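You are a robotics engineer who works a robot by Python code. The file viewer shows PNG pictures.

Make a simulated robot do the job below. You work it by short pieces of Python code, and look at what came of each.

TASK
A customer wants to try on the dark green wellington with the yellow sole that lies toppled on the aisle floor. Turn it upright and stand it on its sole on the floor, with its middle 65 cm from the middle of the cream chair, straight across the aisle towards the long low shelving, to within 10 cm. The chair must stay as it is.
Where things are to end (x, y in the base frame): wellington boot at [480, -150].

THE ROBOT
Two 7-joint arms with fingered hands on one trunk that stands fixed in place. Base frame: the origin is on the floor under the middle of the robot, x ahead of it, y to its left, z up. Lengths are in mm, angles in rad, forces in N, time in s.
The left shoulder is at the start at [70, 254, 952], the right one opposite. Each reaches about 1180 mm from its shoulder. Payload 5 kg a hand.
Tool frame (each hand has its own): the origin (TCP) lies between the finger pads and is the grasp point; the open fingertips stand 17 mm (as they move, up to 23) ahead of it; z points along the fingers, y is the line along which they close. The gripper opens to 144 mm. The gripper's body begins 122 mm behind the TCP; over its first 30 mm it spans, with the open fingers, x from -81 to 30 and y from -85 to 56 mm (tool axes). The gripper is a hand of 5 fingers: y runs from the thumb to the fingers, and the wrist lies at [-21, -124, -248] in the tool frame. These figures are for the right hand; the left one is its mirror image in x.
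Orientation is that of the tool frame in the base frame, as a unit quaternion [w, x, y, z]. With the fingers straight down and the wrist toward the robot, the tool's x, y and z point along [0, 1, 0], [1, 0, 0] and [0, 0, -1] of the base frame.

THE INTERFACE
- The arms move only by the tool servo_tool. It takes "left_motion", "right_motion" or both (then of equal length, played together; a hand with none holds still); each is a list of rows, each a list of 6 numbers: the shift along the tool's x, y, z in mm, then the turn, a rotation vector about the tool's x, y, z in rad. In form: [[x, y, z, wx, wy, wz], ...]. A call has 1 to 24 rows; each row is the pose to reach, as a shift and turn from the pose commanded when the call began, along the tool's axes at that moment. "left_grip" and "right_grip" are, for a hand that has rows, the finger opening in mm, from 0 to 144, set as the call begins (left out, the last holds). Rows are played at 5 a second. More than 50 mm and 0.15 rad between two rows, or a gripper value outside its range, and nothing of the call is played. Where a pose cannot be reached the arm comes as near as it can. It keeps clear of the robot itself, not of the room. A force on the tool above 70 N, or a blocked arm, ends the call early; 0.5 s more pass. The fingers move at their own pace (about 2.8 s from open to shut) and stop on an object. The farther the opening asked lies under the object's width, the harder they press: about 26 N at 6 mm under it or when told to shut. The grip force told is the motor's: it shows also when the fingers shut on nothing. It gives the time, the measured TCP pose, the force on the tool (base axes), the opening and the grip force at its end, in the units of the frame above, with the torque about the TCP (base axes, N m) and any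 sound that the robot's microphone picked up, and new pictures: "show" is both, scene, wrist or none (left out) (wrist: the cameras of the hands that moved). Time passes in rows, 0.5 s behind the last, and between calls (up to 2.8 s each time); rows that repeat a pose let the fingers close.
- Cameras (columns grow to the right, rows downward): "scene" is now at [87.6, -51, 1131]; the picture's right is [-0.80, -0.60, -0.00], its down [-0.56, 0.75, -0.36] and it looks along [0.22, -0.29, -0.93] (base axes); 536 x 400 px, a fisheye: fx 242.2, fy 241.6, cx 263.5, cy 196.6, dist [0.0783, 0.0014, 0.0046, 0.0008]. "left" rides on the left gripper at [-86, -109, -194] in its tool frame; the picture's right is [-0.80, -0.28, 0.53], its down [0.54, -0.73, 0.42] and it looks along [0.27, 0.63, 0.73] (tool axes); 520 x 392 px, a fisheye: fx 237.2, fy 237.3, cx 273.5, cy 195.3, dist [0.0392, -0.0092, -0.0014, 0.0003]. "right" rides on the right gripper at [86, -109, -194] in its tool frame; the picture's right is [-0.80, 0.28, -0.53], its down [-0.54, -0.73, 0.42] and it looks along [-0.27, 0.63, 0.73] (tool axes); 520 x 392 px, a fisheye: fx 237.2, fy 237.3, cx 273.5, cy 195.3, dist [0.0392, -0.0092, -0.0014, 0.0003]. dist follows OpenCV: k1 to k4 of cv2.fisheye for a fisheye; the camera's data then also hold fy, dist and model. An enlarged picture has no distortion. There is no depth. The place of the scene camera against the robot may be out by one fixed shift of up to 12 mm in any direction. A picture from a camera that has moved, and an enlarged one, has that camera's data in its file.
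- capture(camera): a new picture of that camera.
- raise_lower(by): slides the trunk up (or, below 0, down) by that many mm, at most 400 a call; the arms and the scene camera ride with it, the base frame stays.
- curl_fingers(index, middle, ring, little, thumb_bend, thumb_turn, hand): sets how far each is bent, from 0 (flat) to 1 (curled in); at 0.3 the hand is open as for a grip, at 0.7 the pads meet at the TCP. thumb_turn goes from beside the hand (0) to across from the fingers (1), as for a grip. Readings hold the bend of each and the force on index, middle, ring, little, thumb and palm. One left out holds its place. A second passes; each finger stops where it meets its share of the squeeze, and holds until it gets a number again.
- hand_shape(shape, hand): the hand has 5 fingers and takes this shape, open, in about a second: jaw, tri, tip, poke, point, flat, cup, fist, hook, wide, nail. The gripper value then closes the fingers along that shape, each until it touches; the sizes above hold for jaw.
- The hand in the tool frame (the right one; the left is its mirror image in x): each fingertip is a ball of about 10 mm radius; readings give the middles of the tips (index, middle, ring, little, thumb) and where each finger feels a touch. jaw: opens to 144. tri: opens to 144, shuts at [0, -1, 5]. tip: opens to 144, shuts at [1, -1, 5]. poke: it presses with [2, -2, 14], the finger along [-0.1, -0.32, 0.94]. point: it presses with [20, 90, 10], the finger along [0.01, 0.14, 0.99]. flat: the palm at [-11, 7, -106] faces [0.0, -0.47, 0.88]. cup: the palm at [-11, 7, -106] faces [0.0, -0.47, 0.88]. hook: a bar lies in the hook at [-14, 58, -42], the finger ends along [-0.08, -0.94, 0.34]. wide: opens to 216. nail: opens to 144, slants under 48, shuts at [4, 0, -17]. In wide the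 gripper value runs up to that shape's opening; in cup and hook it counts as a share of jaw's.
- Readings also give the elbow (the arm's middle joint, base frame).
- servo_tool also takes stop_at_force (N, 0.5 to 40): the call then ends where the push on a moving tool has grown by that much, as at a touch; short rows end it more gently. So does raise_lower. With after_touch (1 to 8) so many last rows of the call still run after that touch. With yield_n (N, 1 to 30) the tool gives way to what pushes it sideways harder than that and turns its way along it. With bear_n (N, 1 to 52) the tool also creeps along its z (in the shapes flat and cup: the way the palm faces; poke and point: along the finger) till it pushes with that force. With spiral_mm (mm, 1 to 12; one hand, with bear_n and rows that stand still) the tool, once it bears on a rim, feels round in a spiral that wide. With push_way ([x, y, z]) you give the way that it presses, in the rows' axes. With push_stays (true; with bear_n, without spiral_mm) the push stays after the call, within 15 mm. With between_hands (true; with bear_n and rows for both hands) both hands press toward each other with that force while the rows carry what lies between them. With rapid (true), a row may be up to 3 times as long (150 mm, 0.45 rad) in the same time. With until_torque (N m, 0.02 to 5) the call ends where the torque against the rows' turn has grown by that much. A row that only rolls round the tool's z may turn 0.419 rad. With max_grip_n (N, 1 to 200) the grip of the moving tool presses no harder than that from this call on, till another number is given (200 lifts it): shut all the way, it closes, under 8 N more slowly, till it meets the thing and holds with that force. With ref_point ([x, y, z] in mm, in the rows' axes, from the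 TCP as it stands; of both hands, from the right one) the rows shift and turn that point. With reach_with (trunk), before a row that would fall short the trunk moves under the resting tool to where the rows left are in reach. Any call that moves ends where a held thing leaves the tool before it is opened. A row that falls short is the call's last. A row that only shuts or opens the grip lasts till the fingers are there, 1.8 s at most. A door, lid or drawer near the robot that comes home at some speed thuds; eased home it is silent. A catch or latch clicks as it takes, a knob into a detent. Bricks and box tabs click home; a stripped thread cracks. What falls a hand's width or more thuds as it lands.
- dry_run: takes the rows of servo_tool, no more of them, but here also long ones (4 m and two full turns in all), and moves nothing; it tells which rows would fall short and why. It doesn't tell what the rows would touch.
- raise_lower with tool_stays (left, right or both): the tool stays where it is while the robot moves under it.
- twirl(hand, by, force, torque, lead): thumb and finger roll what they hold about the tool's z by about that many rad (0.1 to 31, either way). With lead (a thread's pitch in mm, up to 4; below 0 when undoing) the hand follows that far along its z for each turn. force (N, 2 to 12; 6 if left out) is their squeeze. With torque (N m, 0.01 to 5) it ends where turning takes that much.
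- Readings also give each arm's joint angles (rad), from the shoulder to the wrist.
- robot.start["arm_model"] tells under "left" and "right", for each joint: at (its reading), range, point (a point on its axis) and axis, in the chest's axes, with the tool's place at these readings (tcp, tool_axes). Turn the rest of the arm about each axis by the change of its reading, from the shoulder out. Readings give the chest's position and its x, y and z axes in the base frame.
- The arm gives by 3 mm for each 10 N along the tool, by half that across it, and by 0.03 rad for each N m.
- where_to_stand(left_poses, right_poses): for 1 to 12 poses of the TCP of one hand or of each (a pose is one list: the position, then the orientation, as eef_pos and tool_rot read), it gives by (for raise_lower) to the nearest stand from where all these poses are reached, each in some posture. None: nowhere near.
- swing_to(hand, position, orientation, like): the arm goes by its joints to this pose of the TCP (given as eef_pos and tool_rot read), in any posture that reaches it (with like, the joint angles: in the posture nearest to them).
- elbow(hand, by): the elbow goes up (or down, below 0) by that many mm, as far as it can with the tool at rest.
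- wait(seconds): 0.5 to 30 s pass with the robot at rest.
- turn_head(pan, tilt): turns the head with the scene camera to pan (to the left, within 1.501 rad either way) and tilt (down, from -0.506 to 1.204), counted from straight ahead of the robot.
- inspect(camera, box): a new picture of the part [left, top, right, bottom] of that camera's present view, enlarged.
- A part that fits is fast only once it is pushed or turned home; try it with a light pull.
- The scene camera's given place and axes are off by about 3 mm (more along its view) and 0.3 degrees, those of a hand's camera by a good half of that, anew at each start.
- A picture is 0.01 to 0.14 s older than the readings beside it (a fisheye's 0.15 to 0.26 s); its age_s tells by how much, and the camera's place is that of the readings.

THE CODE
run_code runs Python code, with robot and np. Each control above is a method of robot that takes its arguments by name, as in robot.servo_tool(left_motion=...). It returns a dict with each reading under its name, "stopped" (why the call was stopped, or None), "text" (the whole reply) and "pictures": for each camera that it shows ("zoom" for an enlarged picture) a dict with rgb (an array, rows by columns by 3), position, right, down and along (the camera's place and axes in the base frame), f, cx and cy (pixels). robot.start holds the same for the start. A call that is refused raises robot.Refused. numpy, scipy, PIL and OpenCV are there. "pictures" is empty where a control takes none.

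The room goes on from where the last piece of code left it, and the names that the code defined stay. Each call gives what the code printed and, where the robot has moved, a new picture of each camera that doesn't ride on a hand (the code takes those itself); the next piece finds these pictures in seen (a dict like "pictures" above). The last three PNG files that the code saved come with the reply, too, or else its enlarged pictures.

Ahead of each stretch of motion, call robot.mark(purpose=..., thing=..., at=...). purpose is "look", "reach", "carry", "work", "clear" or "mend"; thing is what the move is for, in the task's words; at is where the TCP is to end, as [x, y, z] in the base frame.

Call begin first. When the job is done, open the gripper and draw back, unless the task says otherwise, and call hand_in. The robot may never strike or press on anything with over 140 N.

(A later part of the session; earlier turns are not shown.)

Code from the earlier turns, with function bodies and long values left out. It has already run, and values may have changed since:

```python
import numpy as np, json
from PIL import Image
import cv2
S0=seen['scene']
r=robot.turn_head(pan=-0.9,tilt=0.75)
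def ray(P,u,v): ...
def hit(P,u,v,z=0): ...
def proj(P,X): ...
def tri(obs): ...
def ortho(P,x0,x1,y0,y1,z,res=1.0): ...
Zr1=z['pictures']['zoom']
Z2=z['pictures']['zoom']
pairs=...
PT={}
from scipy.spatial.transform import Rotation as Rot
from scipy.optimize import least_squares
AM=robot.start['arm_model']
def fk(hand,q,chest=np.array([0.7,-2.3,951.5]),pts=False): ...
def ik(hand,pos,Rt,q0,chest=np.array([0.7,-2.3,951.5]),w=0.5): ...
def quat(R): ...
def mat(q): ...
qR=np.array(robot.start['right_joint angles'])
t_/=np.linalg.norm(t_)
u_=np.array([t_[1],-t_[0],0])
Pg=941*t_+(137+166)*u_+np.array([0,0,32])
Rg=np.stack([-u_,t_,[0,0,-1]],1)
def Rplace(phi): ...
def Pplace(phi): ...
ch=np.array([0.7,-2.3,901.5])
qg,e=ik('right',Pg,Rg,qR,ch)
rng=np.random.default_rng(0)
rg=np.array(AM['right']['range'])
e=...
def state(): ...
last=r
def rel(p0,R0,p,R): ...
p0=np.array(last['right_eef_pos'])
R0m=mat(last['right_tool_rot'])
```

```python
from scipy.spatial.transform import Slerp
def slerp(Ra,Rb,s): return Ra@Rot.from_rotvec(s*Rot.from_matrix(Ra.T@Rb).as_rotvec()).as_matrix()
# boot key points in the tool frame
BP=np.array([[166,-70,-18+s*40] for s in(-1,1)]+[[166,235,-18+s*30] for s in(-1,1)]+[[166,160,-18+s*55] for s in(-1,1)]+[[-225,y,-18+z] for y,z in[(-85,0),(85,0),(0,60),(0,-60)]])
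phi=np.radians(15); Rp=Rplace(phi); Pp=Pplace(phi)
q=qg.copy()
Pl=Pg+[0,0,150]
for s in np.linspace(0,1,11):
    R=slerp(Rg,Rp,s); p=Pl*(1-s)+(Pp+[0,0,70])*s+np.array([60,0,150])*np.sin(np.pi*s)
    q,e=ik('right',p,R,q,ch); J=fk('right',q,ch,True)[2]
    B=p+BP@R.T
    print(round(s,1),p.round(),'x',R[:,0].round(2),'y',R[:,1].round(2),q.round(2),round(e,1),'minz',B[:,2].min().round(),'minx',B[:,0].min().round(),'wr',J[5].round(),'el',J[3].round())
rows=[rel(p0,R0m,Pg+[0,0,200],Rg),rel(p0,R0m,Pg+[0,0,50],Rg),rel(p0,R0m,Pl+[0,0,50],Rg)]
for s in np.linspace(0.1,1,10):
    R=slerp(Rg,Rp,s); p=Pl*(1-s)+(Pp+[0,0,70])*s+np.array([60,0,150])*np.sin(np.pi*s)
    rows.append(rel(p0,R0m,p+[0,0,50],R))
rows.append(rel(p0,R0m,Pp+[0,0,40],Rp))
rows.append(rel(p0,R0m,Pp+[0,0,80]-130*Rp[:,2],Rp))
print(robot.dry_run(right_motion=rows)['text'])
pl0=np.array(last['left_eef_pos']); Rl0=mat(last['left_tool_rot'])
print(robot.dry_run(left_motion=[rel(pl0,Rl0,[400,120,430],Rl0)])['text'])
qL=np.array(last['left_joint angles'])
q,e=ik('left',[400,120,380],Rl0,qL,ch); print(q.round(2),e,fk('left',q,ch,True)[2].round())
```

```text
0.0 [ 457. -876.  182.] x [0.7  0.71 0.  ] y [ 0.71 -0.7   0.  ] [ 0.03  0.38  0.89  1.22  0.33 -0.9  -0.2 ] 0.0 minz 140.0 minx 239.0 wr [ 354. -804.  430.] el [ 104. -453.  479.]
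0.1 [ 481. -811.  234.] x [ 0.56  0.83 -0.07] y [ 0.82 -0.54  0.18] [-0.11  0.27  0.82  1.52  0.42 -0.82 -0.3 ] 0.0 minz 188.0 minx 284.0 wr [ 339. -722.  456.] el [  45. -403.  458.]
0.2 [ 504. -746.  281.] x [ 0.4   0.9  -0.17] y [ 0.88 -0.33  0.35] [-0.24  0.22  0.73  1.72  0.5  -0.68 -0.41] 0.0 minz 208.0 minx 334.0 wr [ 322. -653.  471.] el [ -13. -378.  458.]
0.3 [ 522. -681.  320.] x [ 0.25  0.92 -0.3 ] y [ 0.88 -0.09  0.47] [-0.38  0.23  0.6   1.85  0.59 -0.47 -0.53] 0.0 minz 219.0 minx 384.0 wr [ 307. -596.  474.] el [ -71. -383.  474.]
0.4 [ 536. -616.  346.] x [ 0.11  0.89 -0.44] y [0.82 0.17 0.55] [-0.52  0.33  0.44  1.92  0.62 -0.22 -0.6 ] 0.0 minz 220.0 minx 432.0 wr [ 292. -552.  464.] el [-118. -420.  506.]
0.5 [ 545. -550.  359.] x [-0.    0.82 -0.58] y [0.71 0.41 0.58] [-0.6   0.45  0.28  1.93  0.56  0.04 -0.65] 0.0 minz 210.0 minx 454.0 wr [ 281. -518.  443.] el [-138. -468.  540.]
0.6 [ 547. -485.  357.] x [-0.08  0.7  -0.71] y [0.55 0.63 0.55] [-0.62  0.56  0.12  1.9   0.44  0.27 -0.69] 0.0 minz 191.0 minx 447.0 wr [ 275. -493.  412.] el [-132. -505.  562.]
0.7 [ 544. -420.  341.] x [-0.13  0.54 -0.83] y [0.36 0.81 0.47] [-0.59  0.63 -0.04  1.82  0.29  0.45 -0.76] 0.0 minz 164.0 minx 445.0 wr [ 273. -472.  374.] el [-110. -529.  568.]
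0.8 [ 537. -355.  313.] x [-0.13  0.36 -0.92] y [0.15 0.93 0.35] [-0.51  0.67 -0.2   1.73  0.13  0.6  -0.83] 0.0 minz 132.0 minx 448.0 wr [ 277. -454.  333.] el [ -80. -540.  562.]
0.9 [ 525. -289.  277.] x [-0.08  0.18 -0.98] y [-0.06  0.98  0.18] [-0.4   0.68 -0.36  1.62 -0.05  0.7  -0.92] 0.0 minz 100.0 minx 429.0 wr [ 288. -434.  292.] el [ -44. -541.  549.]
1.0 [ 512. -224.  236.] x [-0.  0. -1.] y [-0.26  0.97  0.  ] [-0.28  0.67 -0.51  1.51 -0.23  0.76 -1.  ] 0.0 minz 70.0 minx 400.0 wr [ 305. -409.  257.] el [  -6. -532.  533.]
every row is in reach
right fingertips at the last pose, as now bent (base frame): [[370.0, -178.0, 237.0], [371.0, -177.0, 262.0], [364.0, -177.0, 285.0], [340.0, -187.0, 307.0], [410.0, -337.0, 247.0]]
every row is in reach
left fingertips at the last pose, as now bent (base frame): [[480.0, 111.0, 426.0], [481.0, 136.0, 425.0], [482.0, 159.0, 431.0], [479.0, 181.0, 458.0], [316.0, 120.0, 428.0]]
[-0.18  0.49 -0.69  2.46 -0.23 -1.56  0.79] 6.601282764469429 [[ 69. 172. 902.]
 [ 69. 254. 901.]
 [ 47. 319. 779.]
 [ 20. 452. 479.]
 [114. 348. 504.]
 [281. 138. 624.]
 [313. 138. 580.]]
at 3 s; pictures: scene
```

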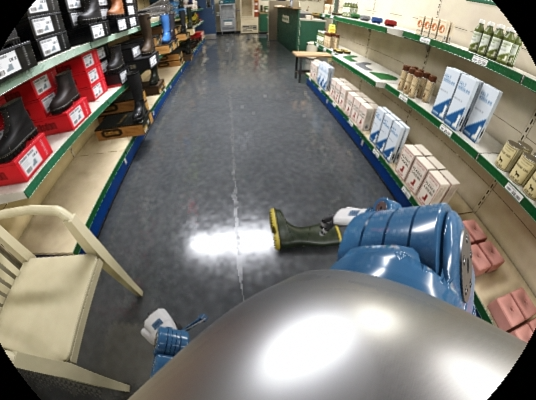

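```python
def pose(r,h): return np.array(r[h+'_eef_pos'],float),mat(r[h+'_tool_rot'])
def ease(n):
    s=np.arange(1,n+1)/n; return 0.5*s+0.5*(1-np.cos(np.pi*s))/2
def brief(r,h='right'):
    print({k:v for k,v in r.items() if k.startswith(h) or k in('stopped','clock','chest position','sound')})
Ppre=Pg+np.array([0,0,150])
robot.mark(purpose='reach',thing='wellington boot',at=[float(v) for v in Ppre])
r=robot.raise_lower(by=-50); print(r['stopped'],r['right_eef_pos'],r['left_eef_pos'])
r=robot.hand_shape(shape='wide',hand='right'); brief(r)
p0,R0m=pose(r,'right'); pl0,Rl0=pose(r,'left')
n=10; RR=[];LL=[]
for s in ease(n):
    p=p0+(Ppre-p0)*s; p[2]=p0[2]+(Ppre[2]-p0[2])*s**2
    RR.append(rel(p0,R0m,p,slerp(R0m,Rg,s)))
    LL.append(rel(pl0,Rl0,pl0+(np.array([400,120,290])-pl0)*s,Rl0))
d=robot.dry_run(right_motion=RR,left_motion=LL); print(d['text'])
if 'every row is in reach' in d['text']:
    r=robot.servo_tool(right_motion=RR,left_motion=LL,right_grip=190,show='wrist'); print(r['text'])
    R1=r['pictures']['right']; L1=r['pictures']['left']
    Image.fromarray(R1['rgb']).resize((1040,784),Image.LANCZOS).save('r1.png'); Image.fromarray(L1['rgb']).save('l1.png')
```

```text
None [234.9, -747.9, 279.8] [506.1, -55.4, 212.2]
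{'stopped': None, 'clock': 5.3, 'right_eef_pos': [235.0, -747.9, 279.9], 'right_tool_rot': [-0.002, 0.707, 0.707, 0.0], 'right_ft_force': [0.5, -0.4, -0.1], 'right_moment': [0.0, -0.03, 0.0], 'right_finger_gap': 212.9, 'right_finger_force': 0.0, 'right_shape': 'wide', 'right_bend': [0.14, 0.17, 0.14, 0.04, 0.0, 1.0], 'right_finger forces': [0.0, 0.0, 0.1, 0.0, 0.0, 0.0], 'right_fingertips': [[8.8, 116.8, -24.0], [-16.3, 113.9, -19.4], [-38.9, 115.9, -26.6], [-62.8, 105.0, -46.9], [-0.5, -118.4, -20.7]], 'right_joint angles': [-0.695, 0.379, 0.956, 1.735, 1.241, -1.103, -0.883], 'right_elbow': [-186.9, -451.5, 562.6], 'chest position': [1.6, -2.2, 902.0]}
every row is in reach
left fingertips at the last pose, as now bent (base frame): [[480.0, 112.0, 285.0], [481.0, 137.0, 284.0], [482.0, 160.0, 290.0], [479.0, 182.0, 317.0], [316.0, 121.0, 287.0]]
right fingertips at the last pose, as now bent (base frame): [[546.0, -952.0, 208.0], [527.0, -968.0, 204.0], [512.0, -985.0, 210.0], [487.0, -995.0, 232.0], [373.0, -793.0, 204.0]]
clock: 8.4
left_eef_pos: [400.4, 121.4, 290.7]
left_tool_rot: [-0.001, 0.707, 0.707, 0.0]
left_ft_force: [-0.5, -0.5, -0.1]
left_moment: [0.01, -0.02, 0.01]
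left_finger_gap: 143.7
left_finger_force: 0.1
left_shape: jaw
left_bend: [0.3, 0.3, 0.3, 0.3, 0.3, 0.97]
left_finger forces: [0.0, 0.0, 0.1, 0.0, 0.0, 0.1]
left_fingertips: [[-9.7, 81.1, 5.8], [16.1, 81.9, 6.8], [38.9, 83.4, -0.2], [60.6, 80.0, -27.4], [0.1, -82.7, 2.7]]
left_joint angles: [-0.19, 0.578, -0.78, 2.302, -0.272, -1.361, 0.963]
left_elbow: [17.9, 489.8, 498.8]
right_eef_pos: [456.0, -875.8, 184.5]
right_tool_rot: [0.004, 0.922, 0.387, -0.001]
right_ft_force: [-0.2, 0.4, 0.6]
right_moment: [0.0, -0.03, -0.01]
right_finger_gap: 189.4
right_finger_force: 0.1
right_shape: wide
right_bend: [0.21, 0.21, 0.19, 0.1, 0.0, 1.0]
right_finger forces: [0.0, 0.0, 0.1, 0.1, 0.0, 0.1]
right_fingertips: [[9.6, 103.6, -12.3], [-15.6, 104.4, -10.9], [-40.0, 105.8, -16.6], [-62.4, 100.6, -41.9], [-0.1, -106.2, -10.7]]
right_joint angles: [-0.063, 0.447, 0.77, 1.237, 0.396, -0.864, -0.065]
right_elbow: [70.0, -475.9, 491.0]
left joints allow a turn about the tool's z of: [3.142, -0.349]
right joints allow a turn about the tool's z of: [2.094, -1.396]
trunk travel left (down, up): [0.0, 940.0]
chest position: [0.6, -1.3, 904.1]
chest axes: [[1.0, 0.0001, -0.0021], [-0.0001, 1.0, 0.0017], [0.0021, -0.0017, 1.0]]
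head pan, tilt: [-0.901, 0.75]
at 8 s; pictures: scene, r1.png, l1.png
```

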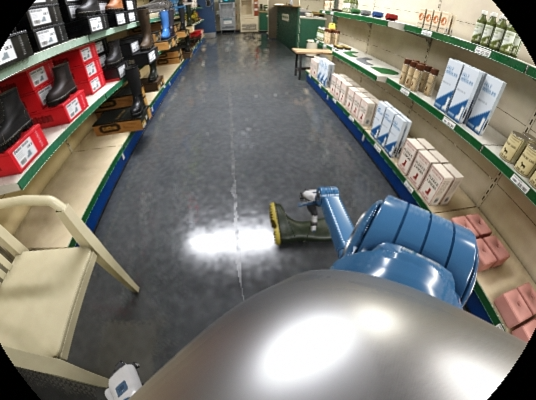

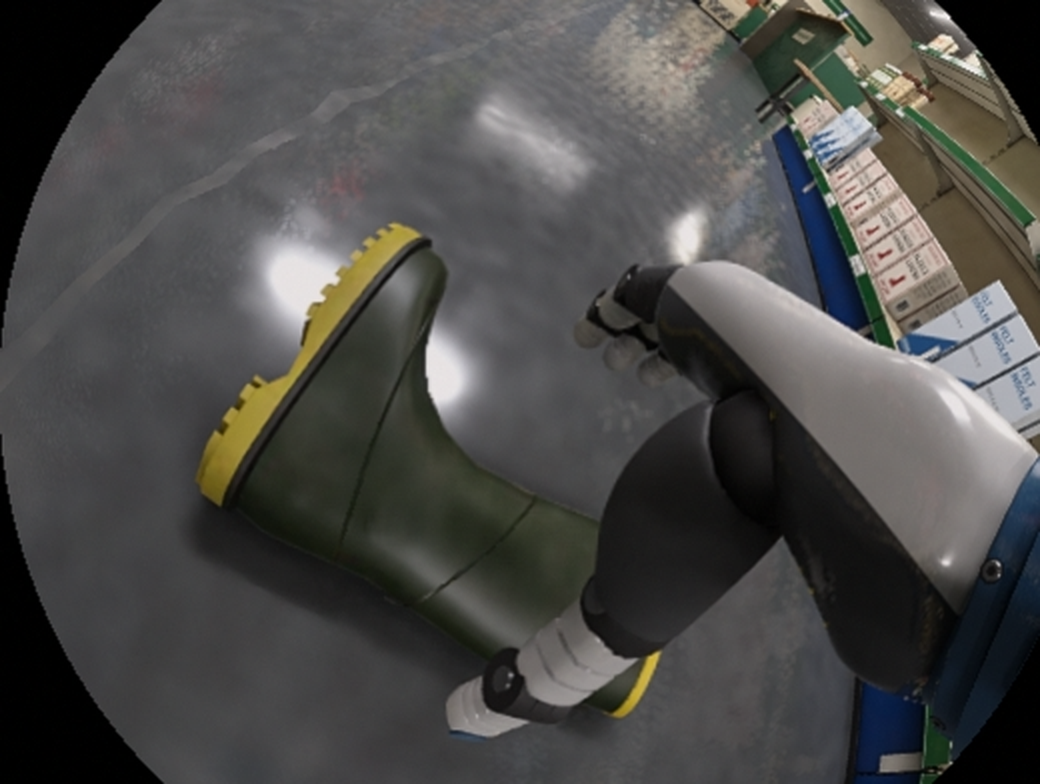

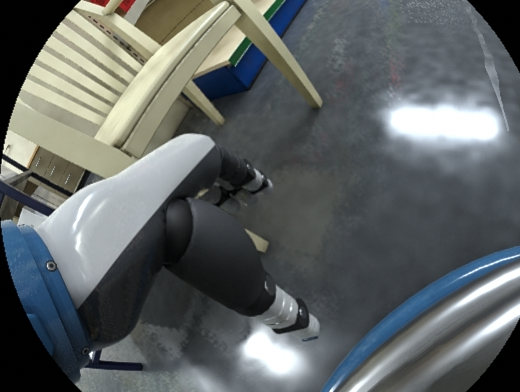

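```python
r_pre=r
R1=robot.capture(camera='right')['pictures']['right']
def ortho2(P,O,ea,eb,ra,rb,res=0.5,step=50):
    # picture right = ea, picture up = eb
    a=np.arange(ra[0],ra[1],res); b=np.arange(rb[1],rb[0],-res)
    BB,AA=np.meshgrid(b,a,indexing='ij')
    pts=np.array(O)+AA.reshape(-1,1)*ea+BB.reshape(-1,1)*eb
    uv=proj(P,pts).reshape(AA.shape+(2,)).astype(np.float32)
    im=np.ascontiguousarray(cv2.remap(P['rgb'],uv[...,0],uv[...,1],cv2.INTER_CUBIC))
    im=np.clip(255*(im/255.)**0.7,0,255).astype(np.uint8)
    for x in range(int(np.ceil(ra[0]/step))*step,ra[1],step):
        c=int((x-ra[0])/res); cv2.line(im,(c,0),(c,im.shape[0]),(255,0,0),1); cv2.putText(im,str(x),(c+2,12),0,0.4,(255,255,0),1)
    for y in range(int(np.ceil(rb[0]/step))*step,rb[1],step):
        c=int((rb[1]-y)/res); cv2.line(im,(0,c),(im.shape[1],c),(255,0,0),1); cv2.putText(im,str(y),(2,c-2),0,0.4,(255,255,0),1)
    return im
O=np.array([Pg[0],Pg[1],48.])
Image.fromarray(ortho2(R1,O,u_,t_,(-220,280),(-130,280))).save('o4.png')
print('cam in boot frame',(R1['position']-O)@u_,(R1['position']-O)@t_,R1['position'][2]-48)
for uv in [(325,388),(380,322),(450,273),(519,247)]:
    print(uv,[hit(L1,*uv,z).round() for z in (100,200,300)])
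L0=None
print(tri([(L1,319,107),(S0,272,214)]),tri([(L1,265,248),(S0,207,269)]))
print('rear right leg',hit(L1,221,124))
```

```text
cam in boot frame -84.35164857187073 -110.33152917799914 328.5
(325, 388) [array([231., 211., 100.]), array([246., 165., 200.]), array([262., 119., 300.])]
(380, 322) [array([298.,  90., 100.]), array([296.,  75., 200.]), array([295.,  61., 300.])]
(450, 273) [array([308., -36., 100.]), array([304., -18., 200.]), array([300.,   0., 300.])]
(519, 247) [array([ 274., -151.,  100.]), array([ 278., -103.,  200.]), array([283., -55., 300.])]
(array([934.87812769, -47.31009831, -25.66612852]), [np.float64(1.7304337314812728), np.float64(1.7304337314812923)]) (array([579.46827951, 288.69263002,  -7.63772582]), [np.float64(0.9048307480118002), np.float64(0.9048307480118496)])
rear right leg [1.22330414e+03 3.20482155e+02 5.68434189e-14]
at 8 s; pictures: o4.png
```

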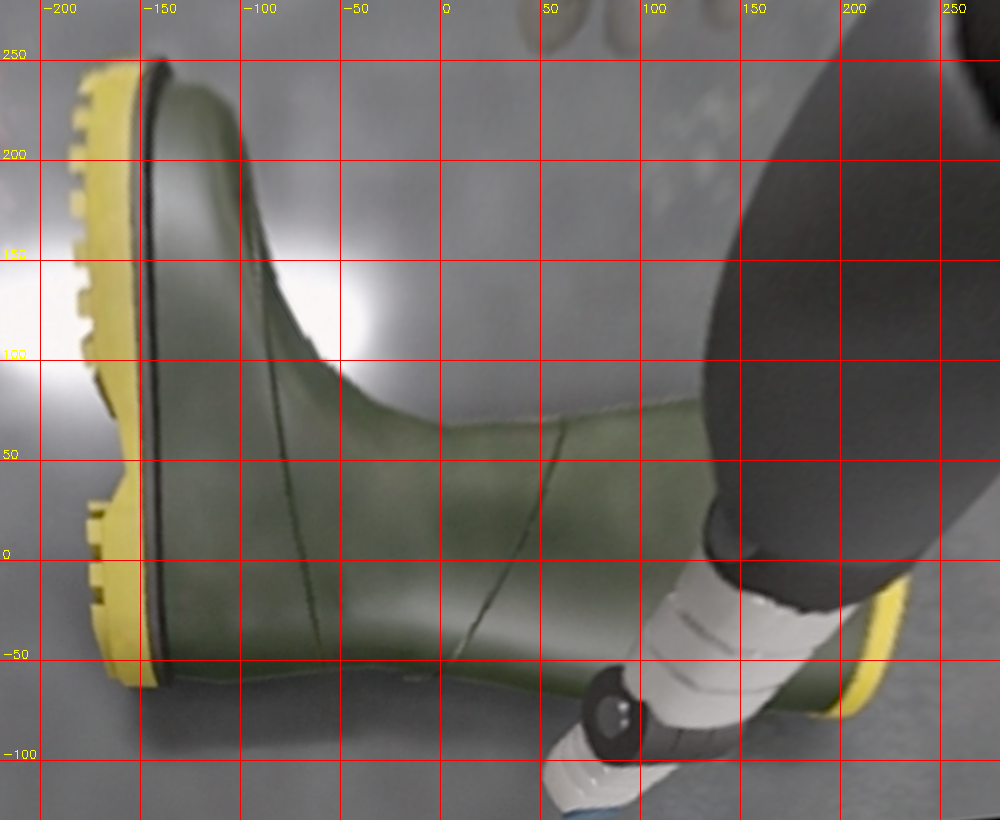

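```python
Pg2=Pg+3*t_; Pg2[2]=34
robot.mark(purpose='reach',thing='wellington boot',at=[float(v) for v in Pg2])
p0,R0m=pose(r_pre,'right')
n=8; ss=np.sin(np.pi/2*np.arange(1,n+1)/n)*0.6+0.4*ease(n)
RR=[rel(p0,R0m,p0+(Pg2-p0)*s,slerp(R0m,Rg,s)) for s in ss]
d=robot.dry_run(right_motion=RR); print(d['text'])
if 'every row is in reach' in d['text']:
    r=robot.servo_tool(right_motion=RR,right_grip=170,show='wrist'); brief(r)
    R2=r['pictures']['right']; Image.fromarray(R2['rgb']).resize((1040,784),Image.LANCZOS).save('r2.png')
    z=robot.inspect(camera='scene',box=[260,185,360,265]); Image.fromarray(z['pictures']['zoom']['rgb']).resize((900,900),Image.LANCZOS).save('z3.png')
```

```text
every row is in reach
right fingertips at the last pose, as now bent (base frame): [[541.0, -945.0, 45.0], [524.0, -963.0, 44.0], [508.0, -980.0, 49.0], [488.0, -993.0, 76.0], [385.0, -804.0, 44.0]]
{'stopped': None, 'clock': 10.5, 'right_eef_pos': [459.4, -878.4, 34.4], 'right_tool_rot': [-0.004, 0.923, 0.385, 0.003], 'right_ft_force': [0.7, 0.2, 0.0], 'right_moment': [0.02, -0.02, 0.01], 'right_finger_gap': 169.0, 'right_finger_force': 0.0, 'right_shape': 'wide', 'right_bend': [0.26, 0.25, 0.24, 0.19, 0.0, 0.98], 'right_finger forces': [0.0, 0.0, 0.0, 0.0, 0.0, 0.0], 'right_fingertips': [[9.5, 94.9, -2.7], [-16.3, 94.8, -1.8], [-39.3, 96.3, -7.5], [-61.0, 93.7, -35.2], [-0.2, -96.1, -4.8]], 'right_joint angles': [0.124, 0.518, 0.658, 0.63, 0.581, -0.463, -0.318], 'right_elbow': [147.7, -505.5, 516.1], "right joints allow a turn about the tool's z of": [1.222, -0.175], 'chest position': [0.8, -1.4, 904.1]}
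at 10 s; pictures: scene, r2.png, z3.png
```

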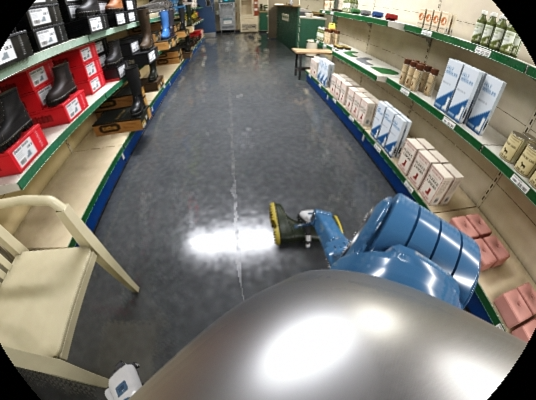

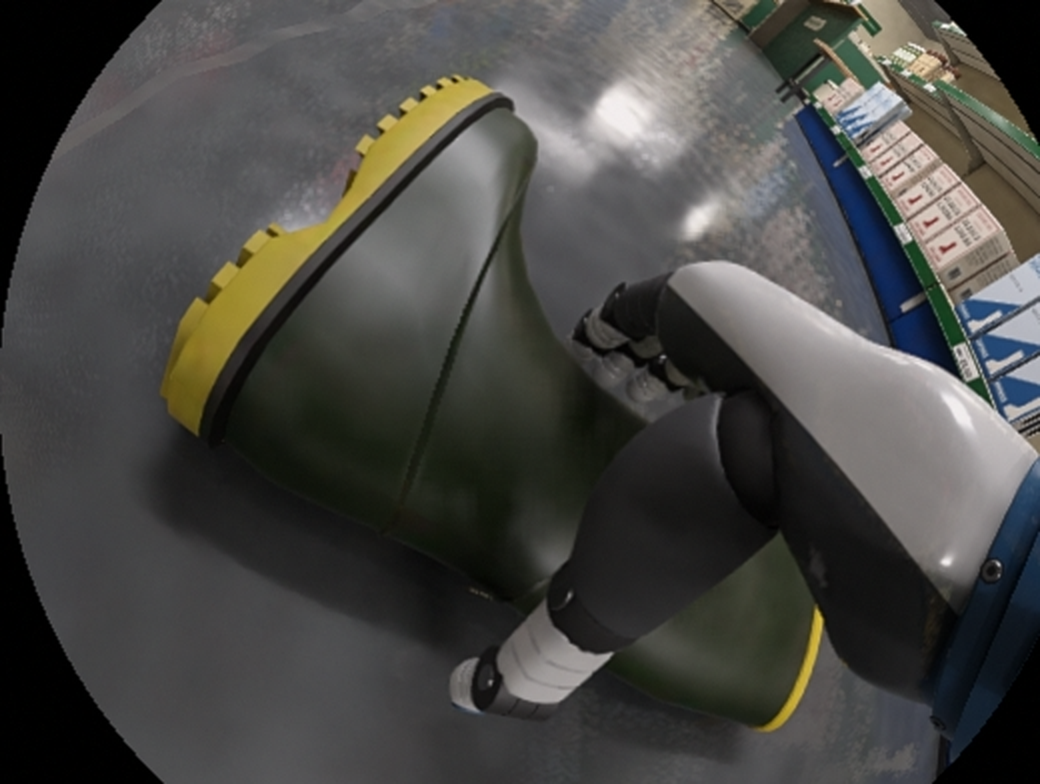

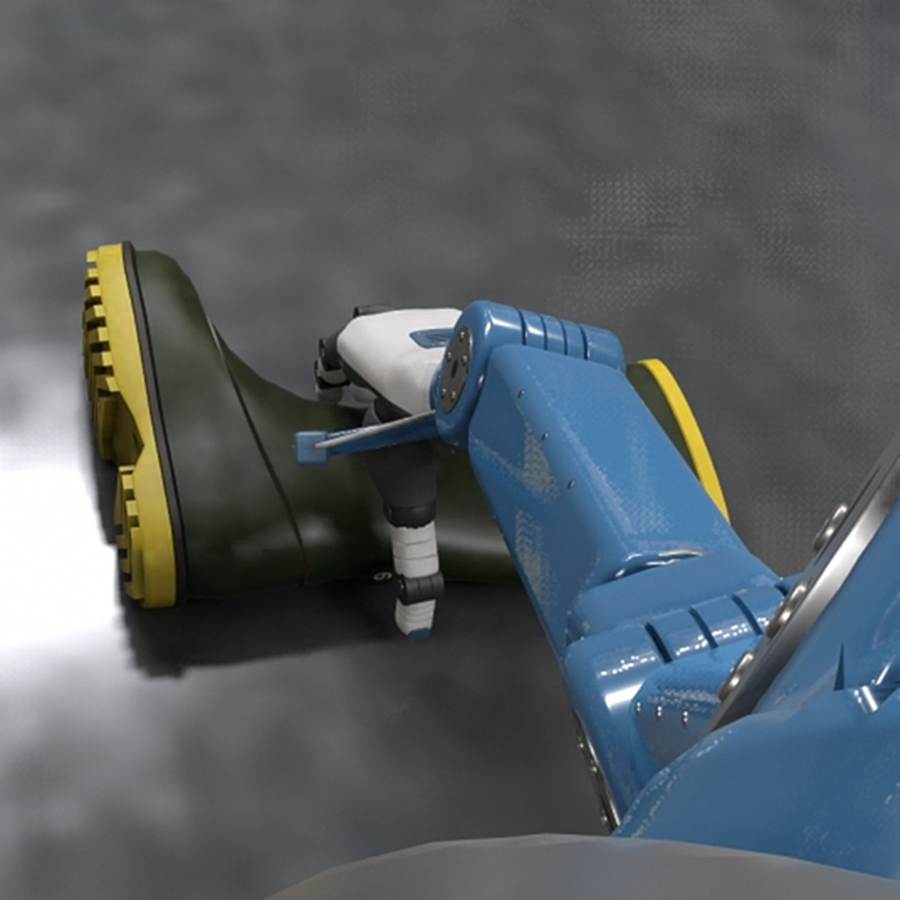

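```python
R2=robot.capture(camera='right')['pictures']['right']; r_g0=r
r=robot.servo_tool(right_motion=[[0,0,3,0,0,0]]*6,right_grip=0,show='wrist'); print(r['text'])
R3=robot.capture(camera='right')['pictures']['right']; Image.fromarray(R3['rgb']).resize((1040,784),Image.LANCZOS).save('r3.png')
z=robot.inspect(camera='scene',box=[260,185,360,265]); Image.fromarray(z['pictures']['zoom']['rgb']).resize((900,900),Image.LANCZOS).save('z3.png')
```

```text
clock: 12.1
left_eef_pos: [400.4, 121.3, 290.7]
left_tool_rot: [-0.001, 0.707, 0.707, 0.0]
left_ft_force: [0.1, -0.4, 0.9]
left_mean force: [0.1, -0.11, 0.12]
left_moment: [0.03, 0.01, -0.03]
left_finger_gap: 143.7
left_finger_force: 0.1
left_shape: jaw
left_bend: [0.3, 0.3, 0.3, 0.3, 0.3, 0.97]
left_finger forces: [0.1, 0.1, 0.1, 0.1, 0.0, 0.0]
left_fingertips: [[-9.7, 81.1, 5.8], [16.1, 81.9, 6.8], [38.9, 83.4, -0.2], [60.6, 80.0, -27.4], [0.1, -82.7, 2.7]]
left_joint angles: [-0.192, 0.578, -0.78, 2.304, -0.272, -1.361, 0.965]
left_elbow: [18.2, 485.4, 498.9]
right_eef_pos: [459.8, -878.5, 30.6]
right_tool_rot: [-0.004, 0.922, 0.387, 0.002]
right_ft_force: [1.9, -3.0, -1.1]
right_mean force: [0.97, -0.79, 0.27]
right_moment: [0.04, 0.01, 0.06]
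right_finger_gap: 137.5
right_finger_force: 0.0
right_shape: wide
right_bend: [0.29, 0.34, 0.3, 0.32, 0.31, 0.97]
right_finger forces: [0.7, 2.7, 0.2, 0.1, 0.0, 0.0]
right_fingertips: [[9.5, 86.4, 2.0], [-15.7, 75.8, 5.3], [-38.5, 84.3, -0.2], [-61.3, 77.5, -24.9], [0.2, -79.2, 3.9]]
right_touch: [[10.5, 71.8, -13.6], [-15.8, 68.9, -0.5], -, -, -]
right_joint angles: [0.133, 0.524, 0.653, 0.607, 0.595, -0.45, -0.335]
right_elbow: [149.5, -503.2, 517.4]
right joints allow a turn about the tool's z of: [1.047, 0.0]
trunk travel left (down, up): [0.0, 940.0]
chest position: [0.8, -1.4, 904.0]
chest axes: [[1.0, 0.0, -0.0023], [0.0, 1.0, 0.0018], [0.0023, -0.0018, 1.0]]
head pan, tilt: [-0.901, 0.75]
at 13 s; pictures: scene, r3.png, z3.png
```

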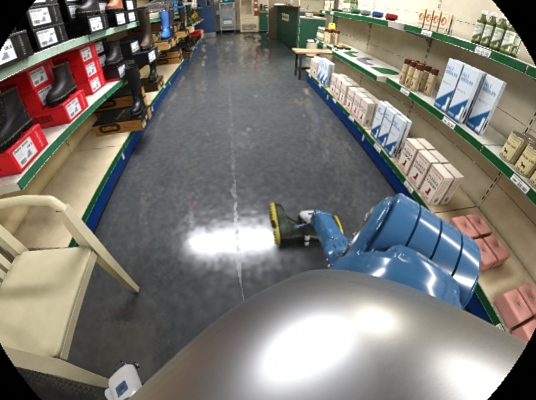

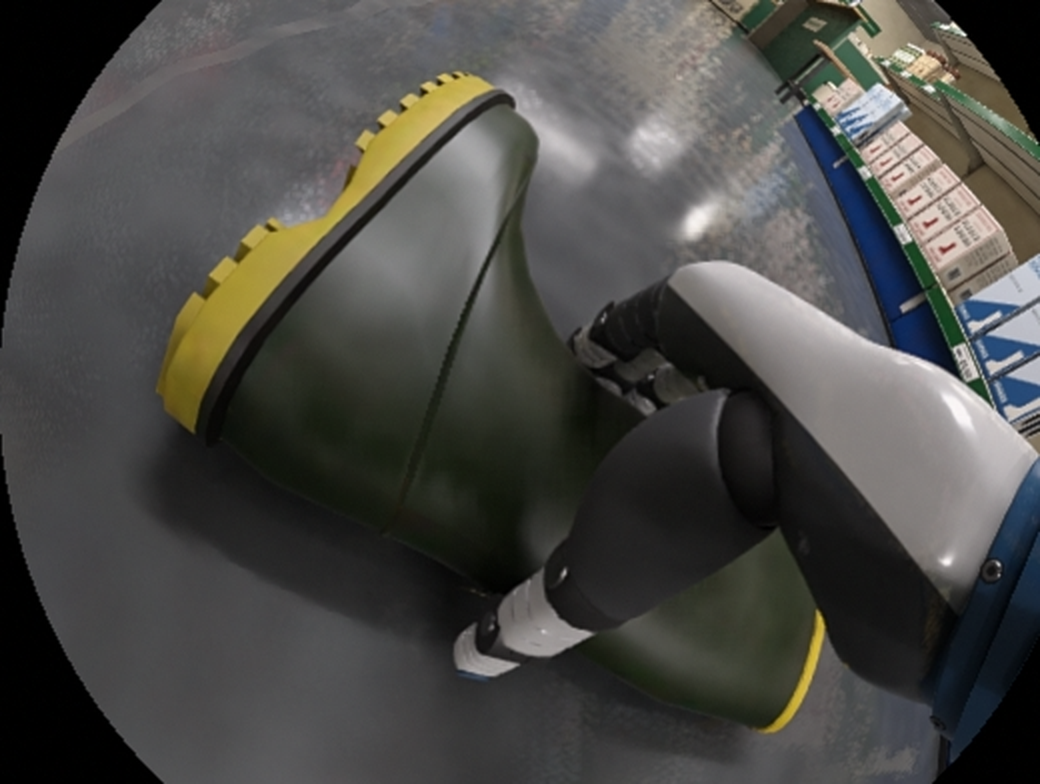

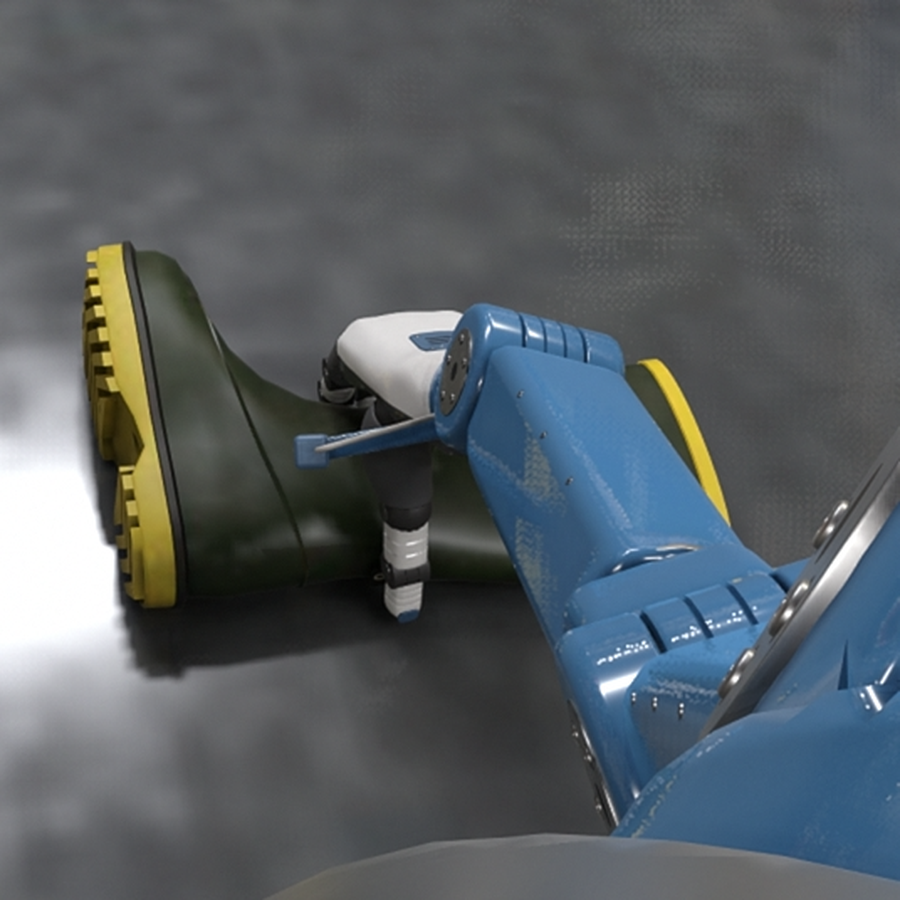

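```python
c=robot.capture(camera='right'); print(c['text'])
R3=c['pictures']['right']; Image.fromarray(R3['rgb']).resize((1040,784),Image.LANCZOS).save('r3.png')
```

```text
taken
at 13 s; pictures: r3.png
```

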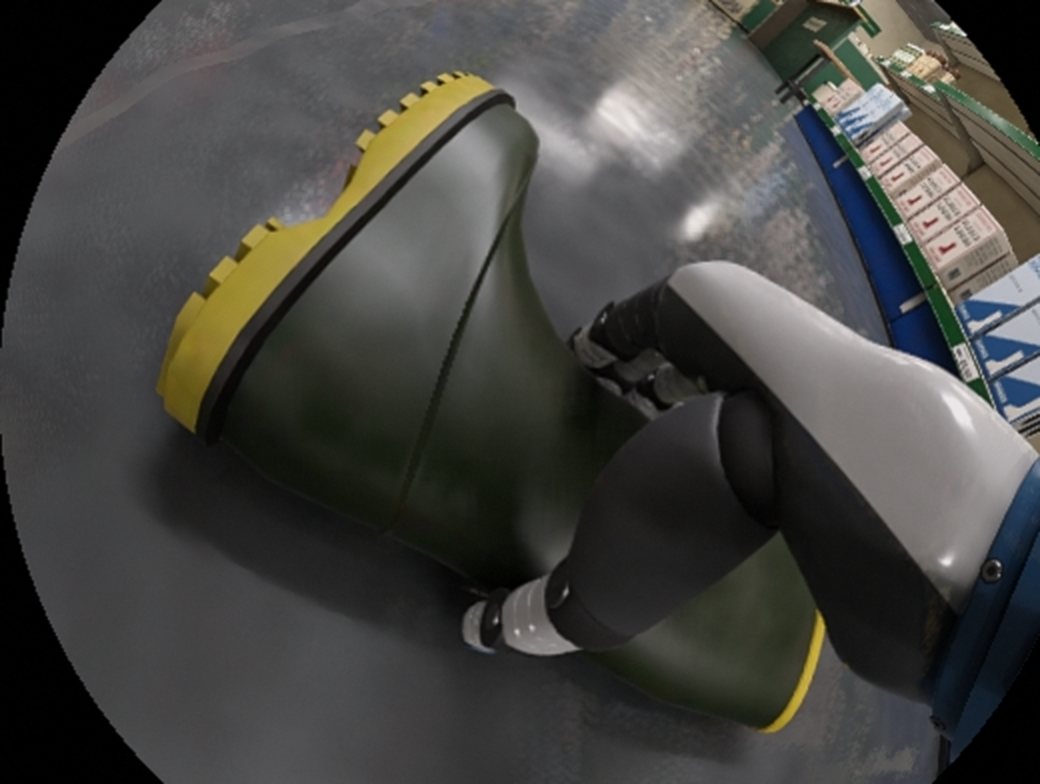

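```python
r=robot.wait(seconds=0.5); brief(r)
R3=robot.capture(camera='right')['pictures']['right']; Image.fromarray(R3['rgb']).resize((1040,784),Image.LANCZOS).save('r3.png')
```

```text
{'stopped': None, 'clock': 13.5, 'right_eef_pos': [459.5, -878.3, 30.8], 'right_tool_rot': [-0.003, 0.922, 0.388, 0.001], 'right_ft_force': [2.1, -1.4, 0.2], 'right_mean force': [0.92, -1.1, 0.59], 'right_moment': [0.08, -0.01, 0.19], 'right_finger_gap': 102.5, 'right_finger_force': 25.8, 'right_shape': 'wide', 'right_bend': [0.3, 0.34, 0.3, 0.33, 0.49, 0.98], 'right_finger forces': [12.7, 6.2, 2.4, 2.5, 21.9, 0.1], 'right_fingertips': [[7.7, 84.3, 3.0], [-16.0, 74.0, 6.2], [-38.4, 82.5, -1.2], [-61.4, 76.2, -24.9], [1.2, -63.6, 3.7]], 'right_touch': [[8.9, 72.2, -11.9], [-15.9, 68.9, -1.6], [-40.3, 76.0, -12.4], [-61.2, 70.9, -19.7], [-0.3, -56.2, 0.7]], 'right_joint angles': [0.131, 0.524, 0.653, 0.609, 0.599, -0.45, -0.339], 'right_elbow': [149.3, -507.8, 516.1], 'chest position': [0.8, -1.3, 904.1]}
at 14 s; pictures: scene, r3.png
```

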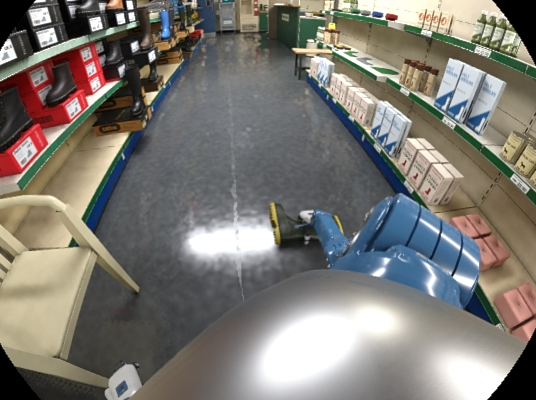

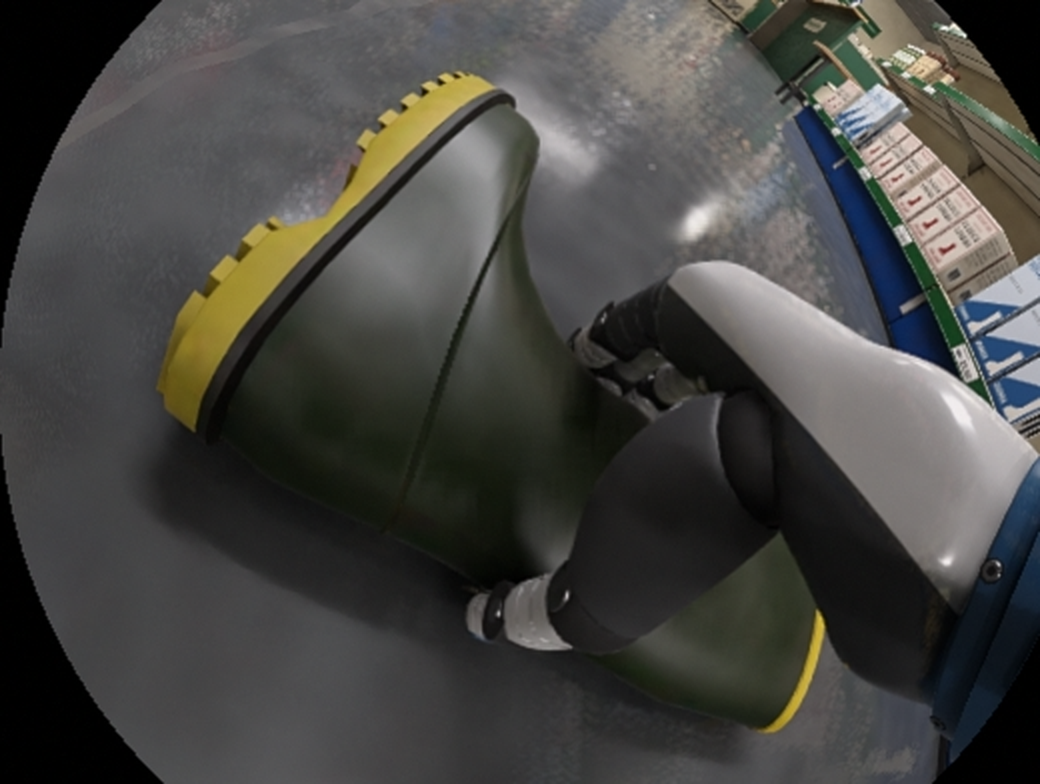

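```python
r_g=r
p0,R0m=pose(r,'right')
robot.mark(purpose='carry',thing='wellington boot',at=[float(v) for v in Pp])
RR=[rel(p0,R0m,p0+[0,0,h],R0m) for h in (4,11,21,33,46,58,66,70)]
r=robot.servo_tool(right_motion=RR,show='wrist'); brief(r)
R4=robot.capture(camera='right')['pictures']['right']; Image.fromarray(R4['rgb']).resize((1040,784),Image.LANCZOS).save('r4.png')
z=robot.inspect(camera='scene',box=[260,180,360,260]); Image.fromarray(z['pictures']['zoom']['rgb']).resize((900,900),Image.LANCZOS).save('z3.png')
```

```text
{'stopped': None, 'clock': 15.7, 'right_eef_pos': [459.8, -877.8, 99.8], 'right_tool_rot': [-0.006, 0.923, 0.385, -0.003], 'right_ft_force': [0.0, 0.0, -10.2], 'right_moment': [0.08, 0.43, 0.02], 'right_finger_gap': 95.7, 'right_finger_force': 25.7, 'right_shape': 'wide', 'right_bend': [0.31, 0.35, 0.31, 0.32, 0.51, 0.99], 'right_finger forces': [19.4, 10.9, 2.3, 0.2, 35.2, 0.0], 'right_fingertips': [[8.8, 82.0, 4.4], [-15.4, 72.6, 6.5], [-39.2, 80.6, -0.2], [-60.7, 79.4, -26.6], [-1.3, -63.9, 3.3]], 'right_touch': [[8.8, 71.7, -10.0], [-15.8, 67.0, 1.4], [-39.7, 75.5, -13.8], None, [-1.1, -56.8, 0.9]], 'right_joint angles': [0.021, 0.466, 0.724, 0.96, 0.431, -0.681, -0.148], 'right_elbow': [104.4, -483.3, 498.7], "right joints allow a turn about the tool's z of": [1.571, -0.873], 'chest position': [3.5, -2.6, 902.4]}
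at 16 s; pictures: scene, r4.png, z3.png
```

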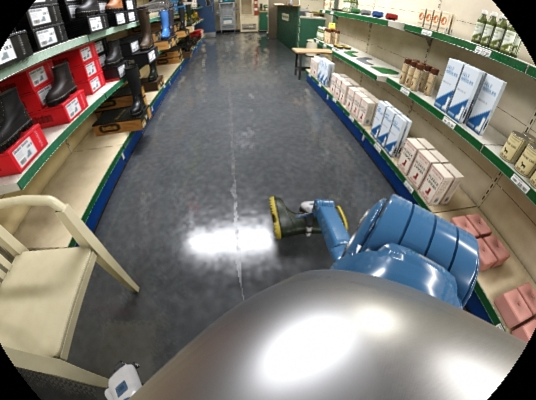

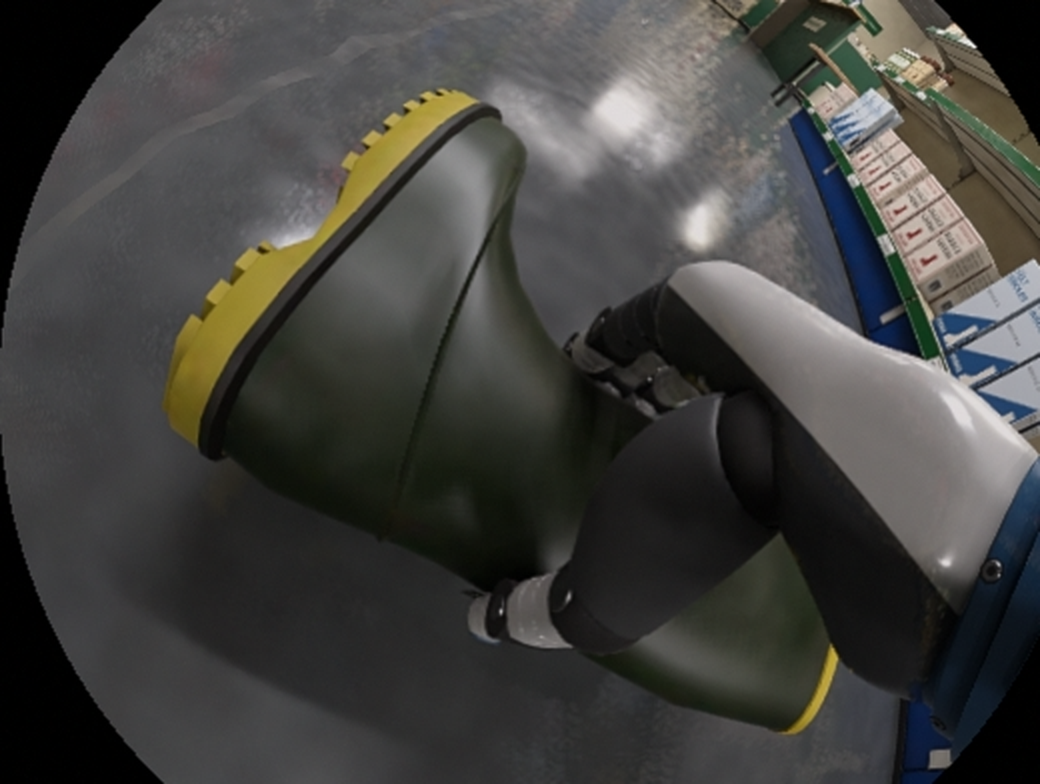

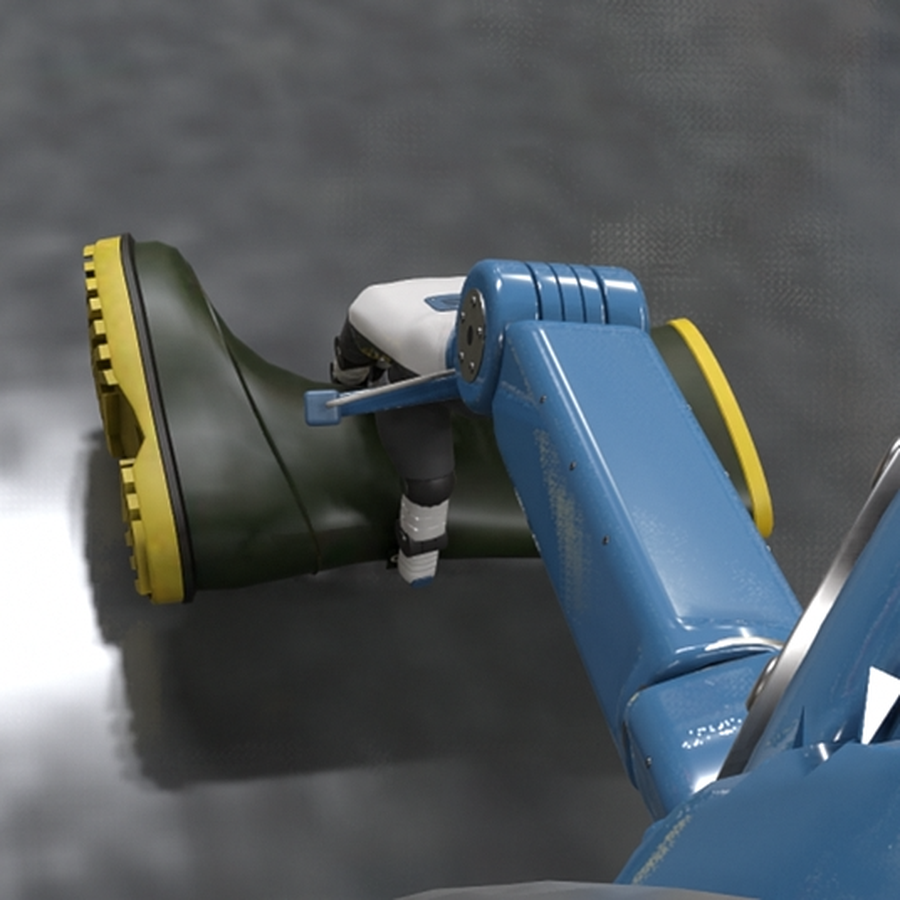

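```python
r_l=r
R5=robot.capture(camera='right')['pictures']['right']
def up(P,box,k=6):
    im=P['rgb'][box[1]:box[3],box[0]:box[2]]
    im=np.clip(255*(im/255.)**0.75,0,255).astype(np.uint8)
    return cv2.resize(im,None,fx=k,fy=k,interpolation=cv2.INTER_CUBIC)
def ymask(P):
    im=P['rgb'].astype(float); return np.clip(((im[...,0]+im[...,1])/2-im[...,2]-20)/40,0,1)
for P in (R3,R4,R5):
    m=ymask(P); out=[]
    for b in [(70,20,270,240),(370,290,430,380)]:
        mm=m[b[1]:b[3],b[0]:b[2]]; yy,xx=np.mgrid[b[1]:b[3],b[0]:b[2]]
        out+= [(mm*xx).sum()/mm.sum(),(mm*yy).sum()/mm.sum(),mm.sum()]
    print(np.round(out,2))
Image.fromarray(up(R1,(90,100,280,310),5)).save('a1.png')
Image.fromarray(up(R3,(70,25,280,310),4)).save('a3.png')
Image.fromarray(up(R5,(70,25,280,310),4)).save('a5.png')
```

```text
[ 145.87  122.59 4917.85  400.69  337.62  442.35]
[ 143.44  130.4  4329.82  408.3   345.87  316.34]
[ 143.45  130.41 4366.26  408.25  345.91  322.31]
at 16 s; pictures: a1.png, a3.png, a5.png
```

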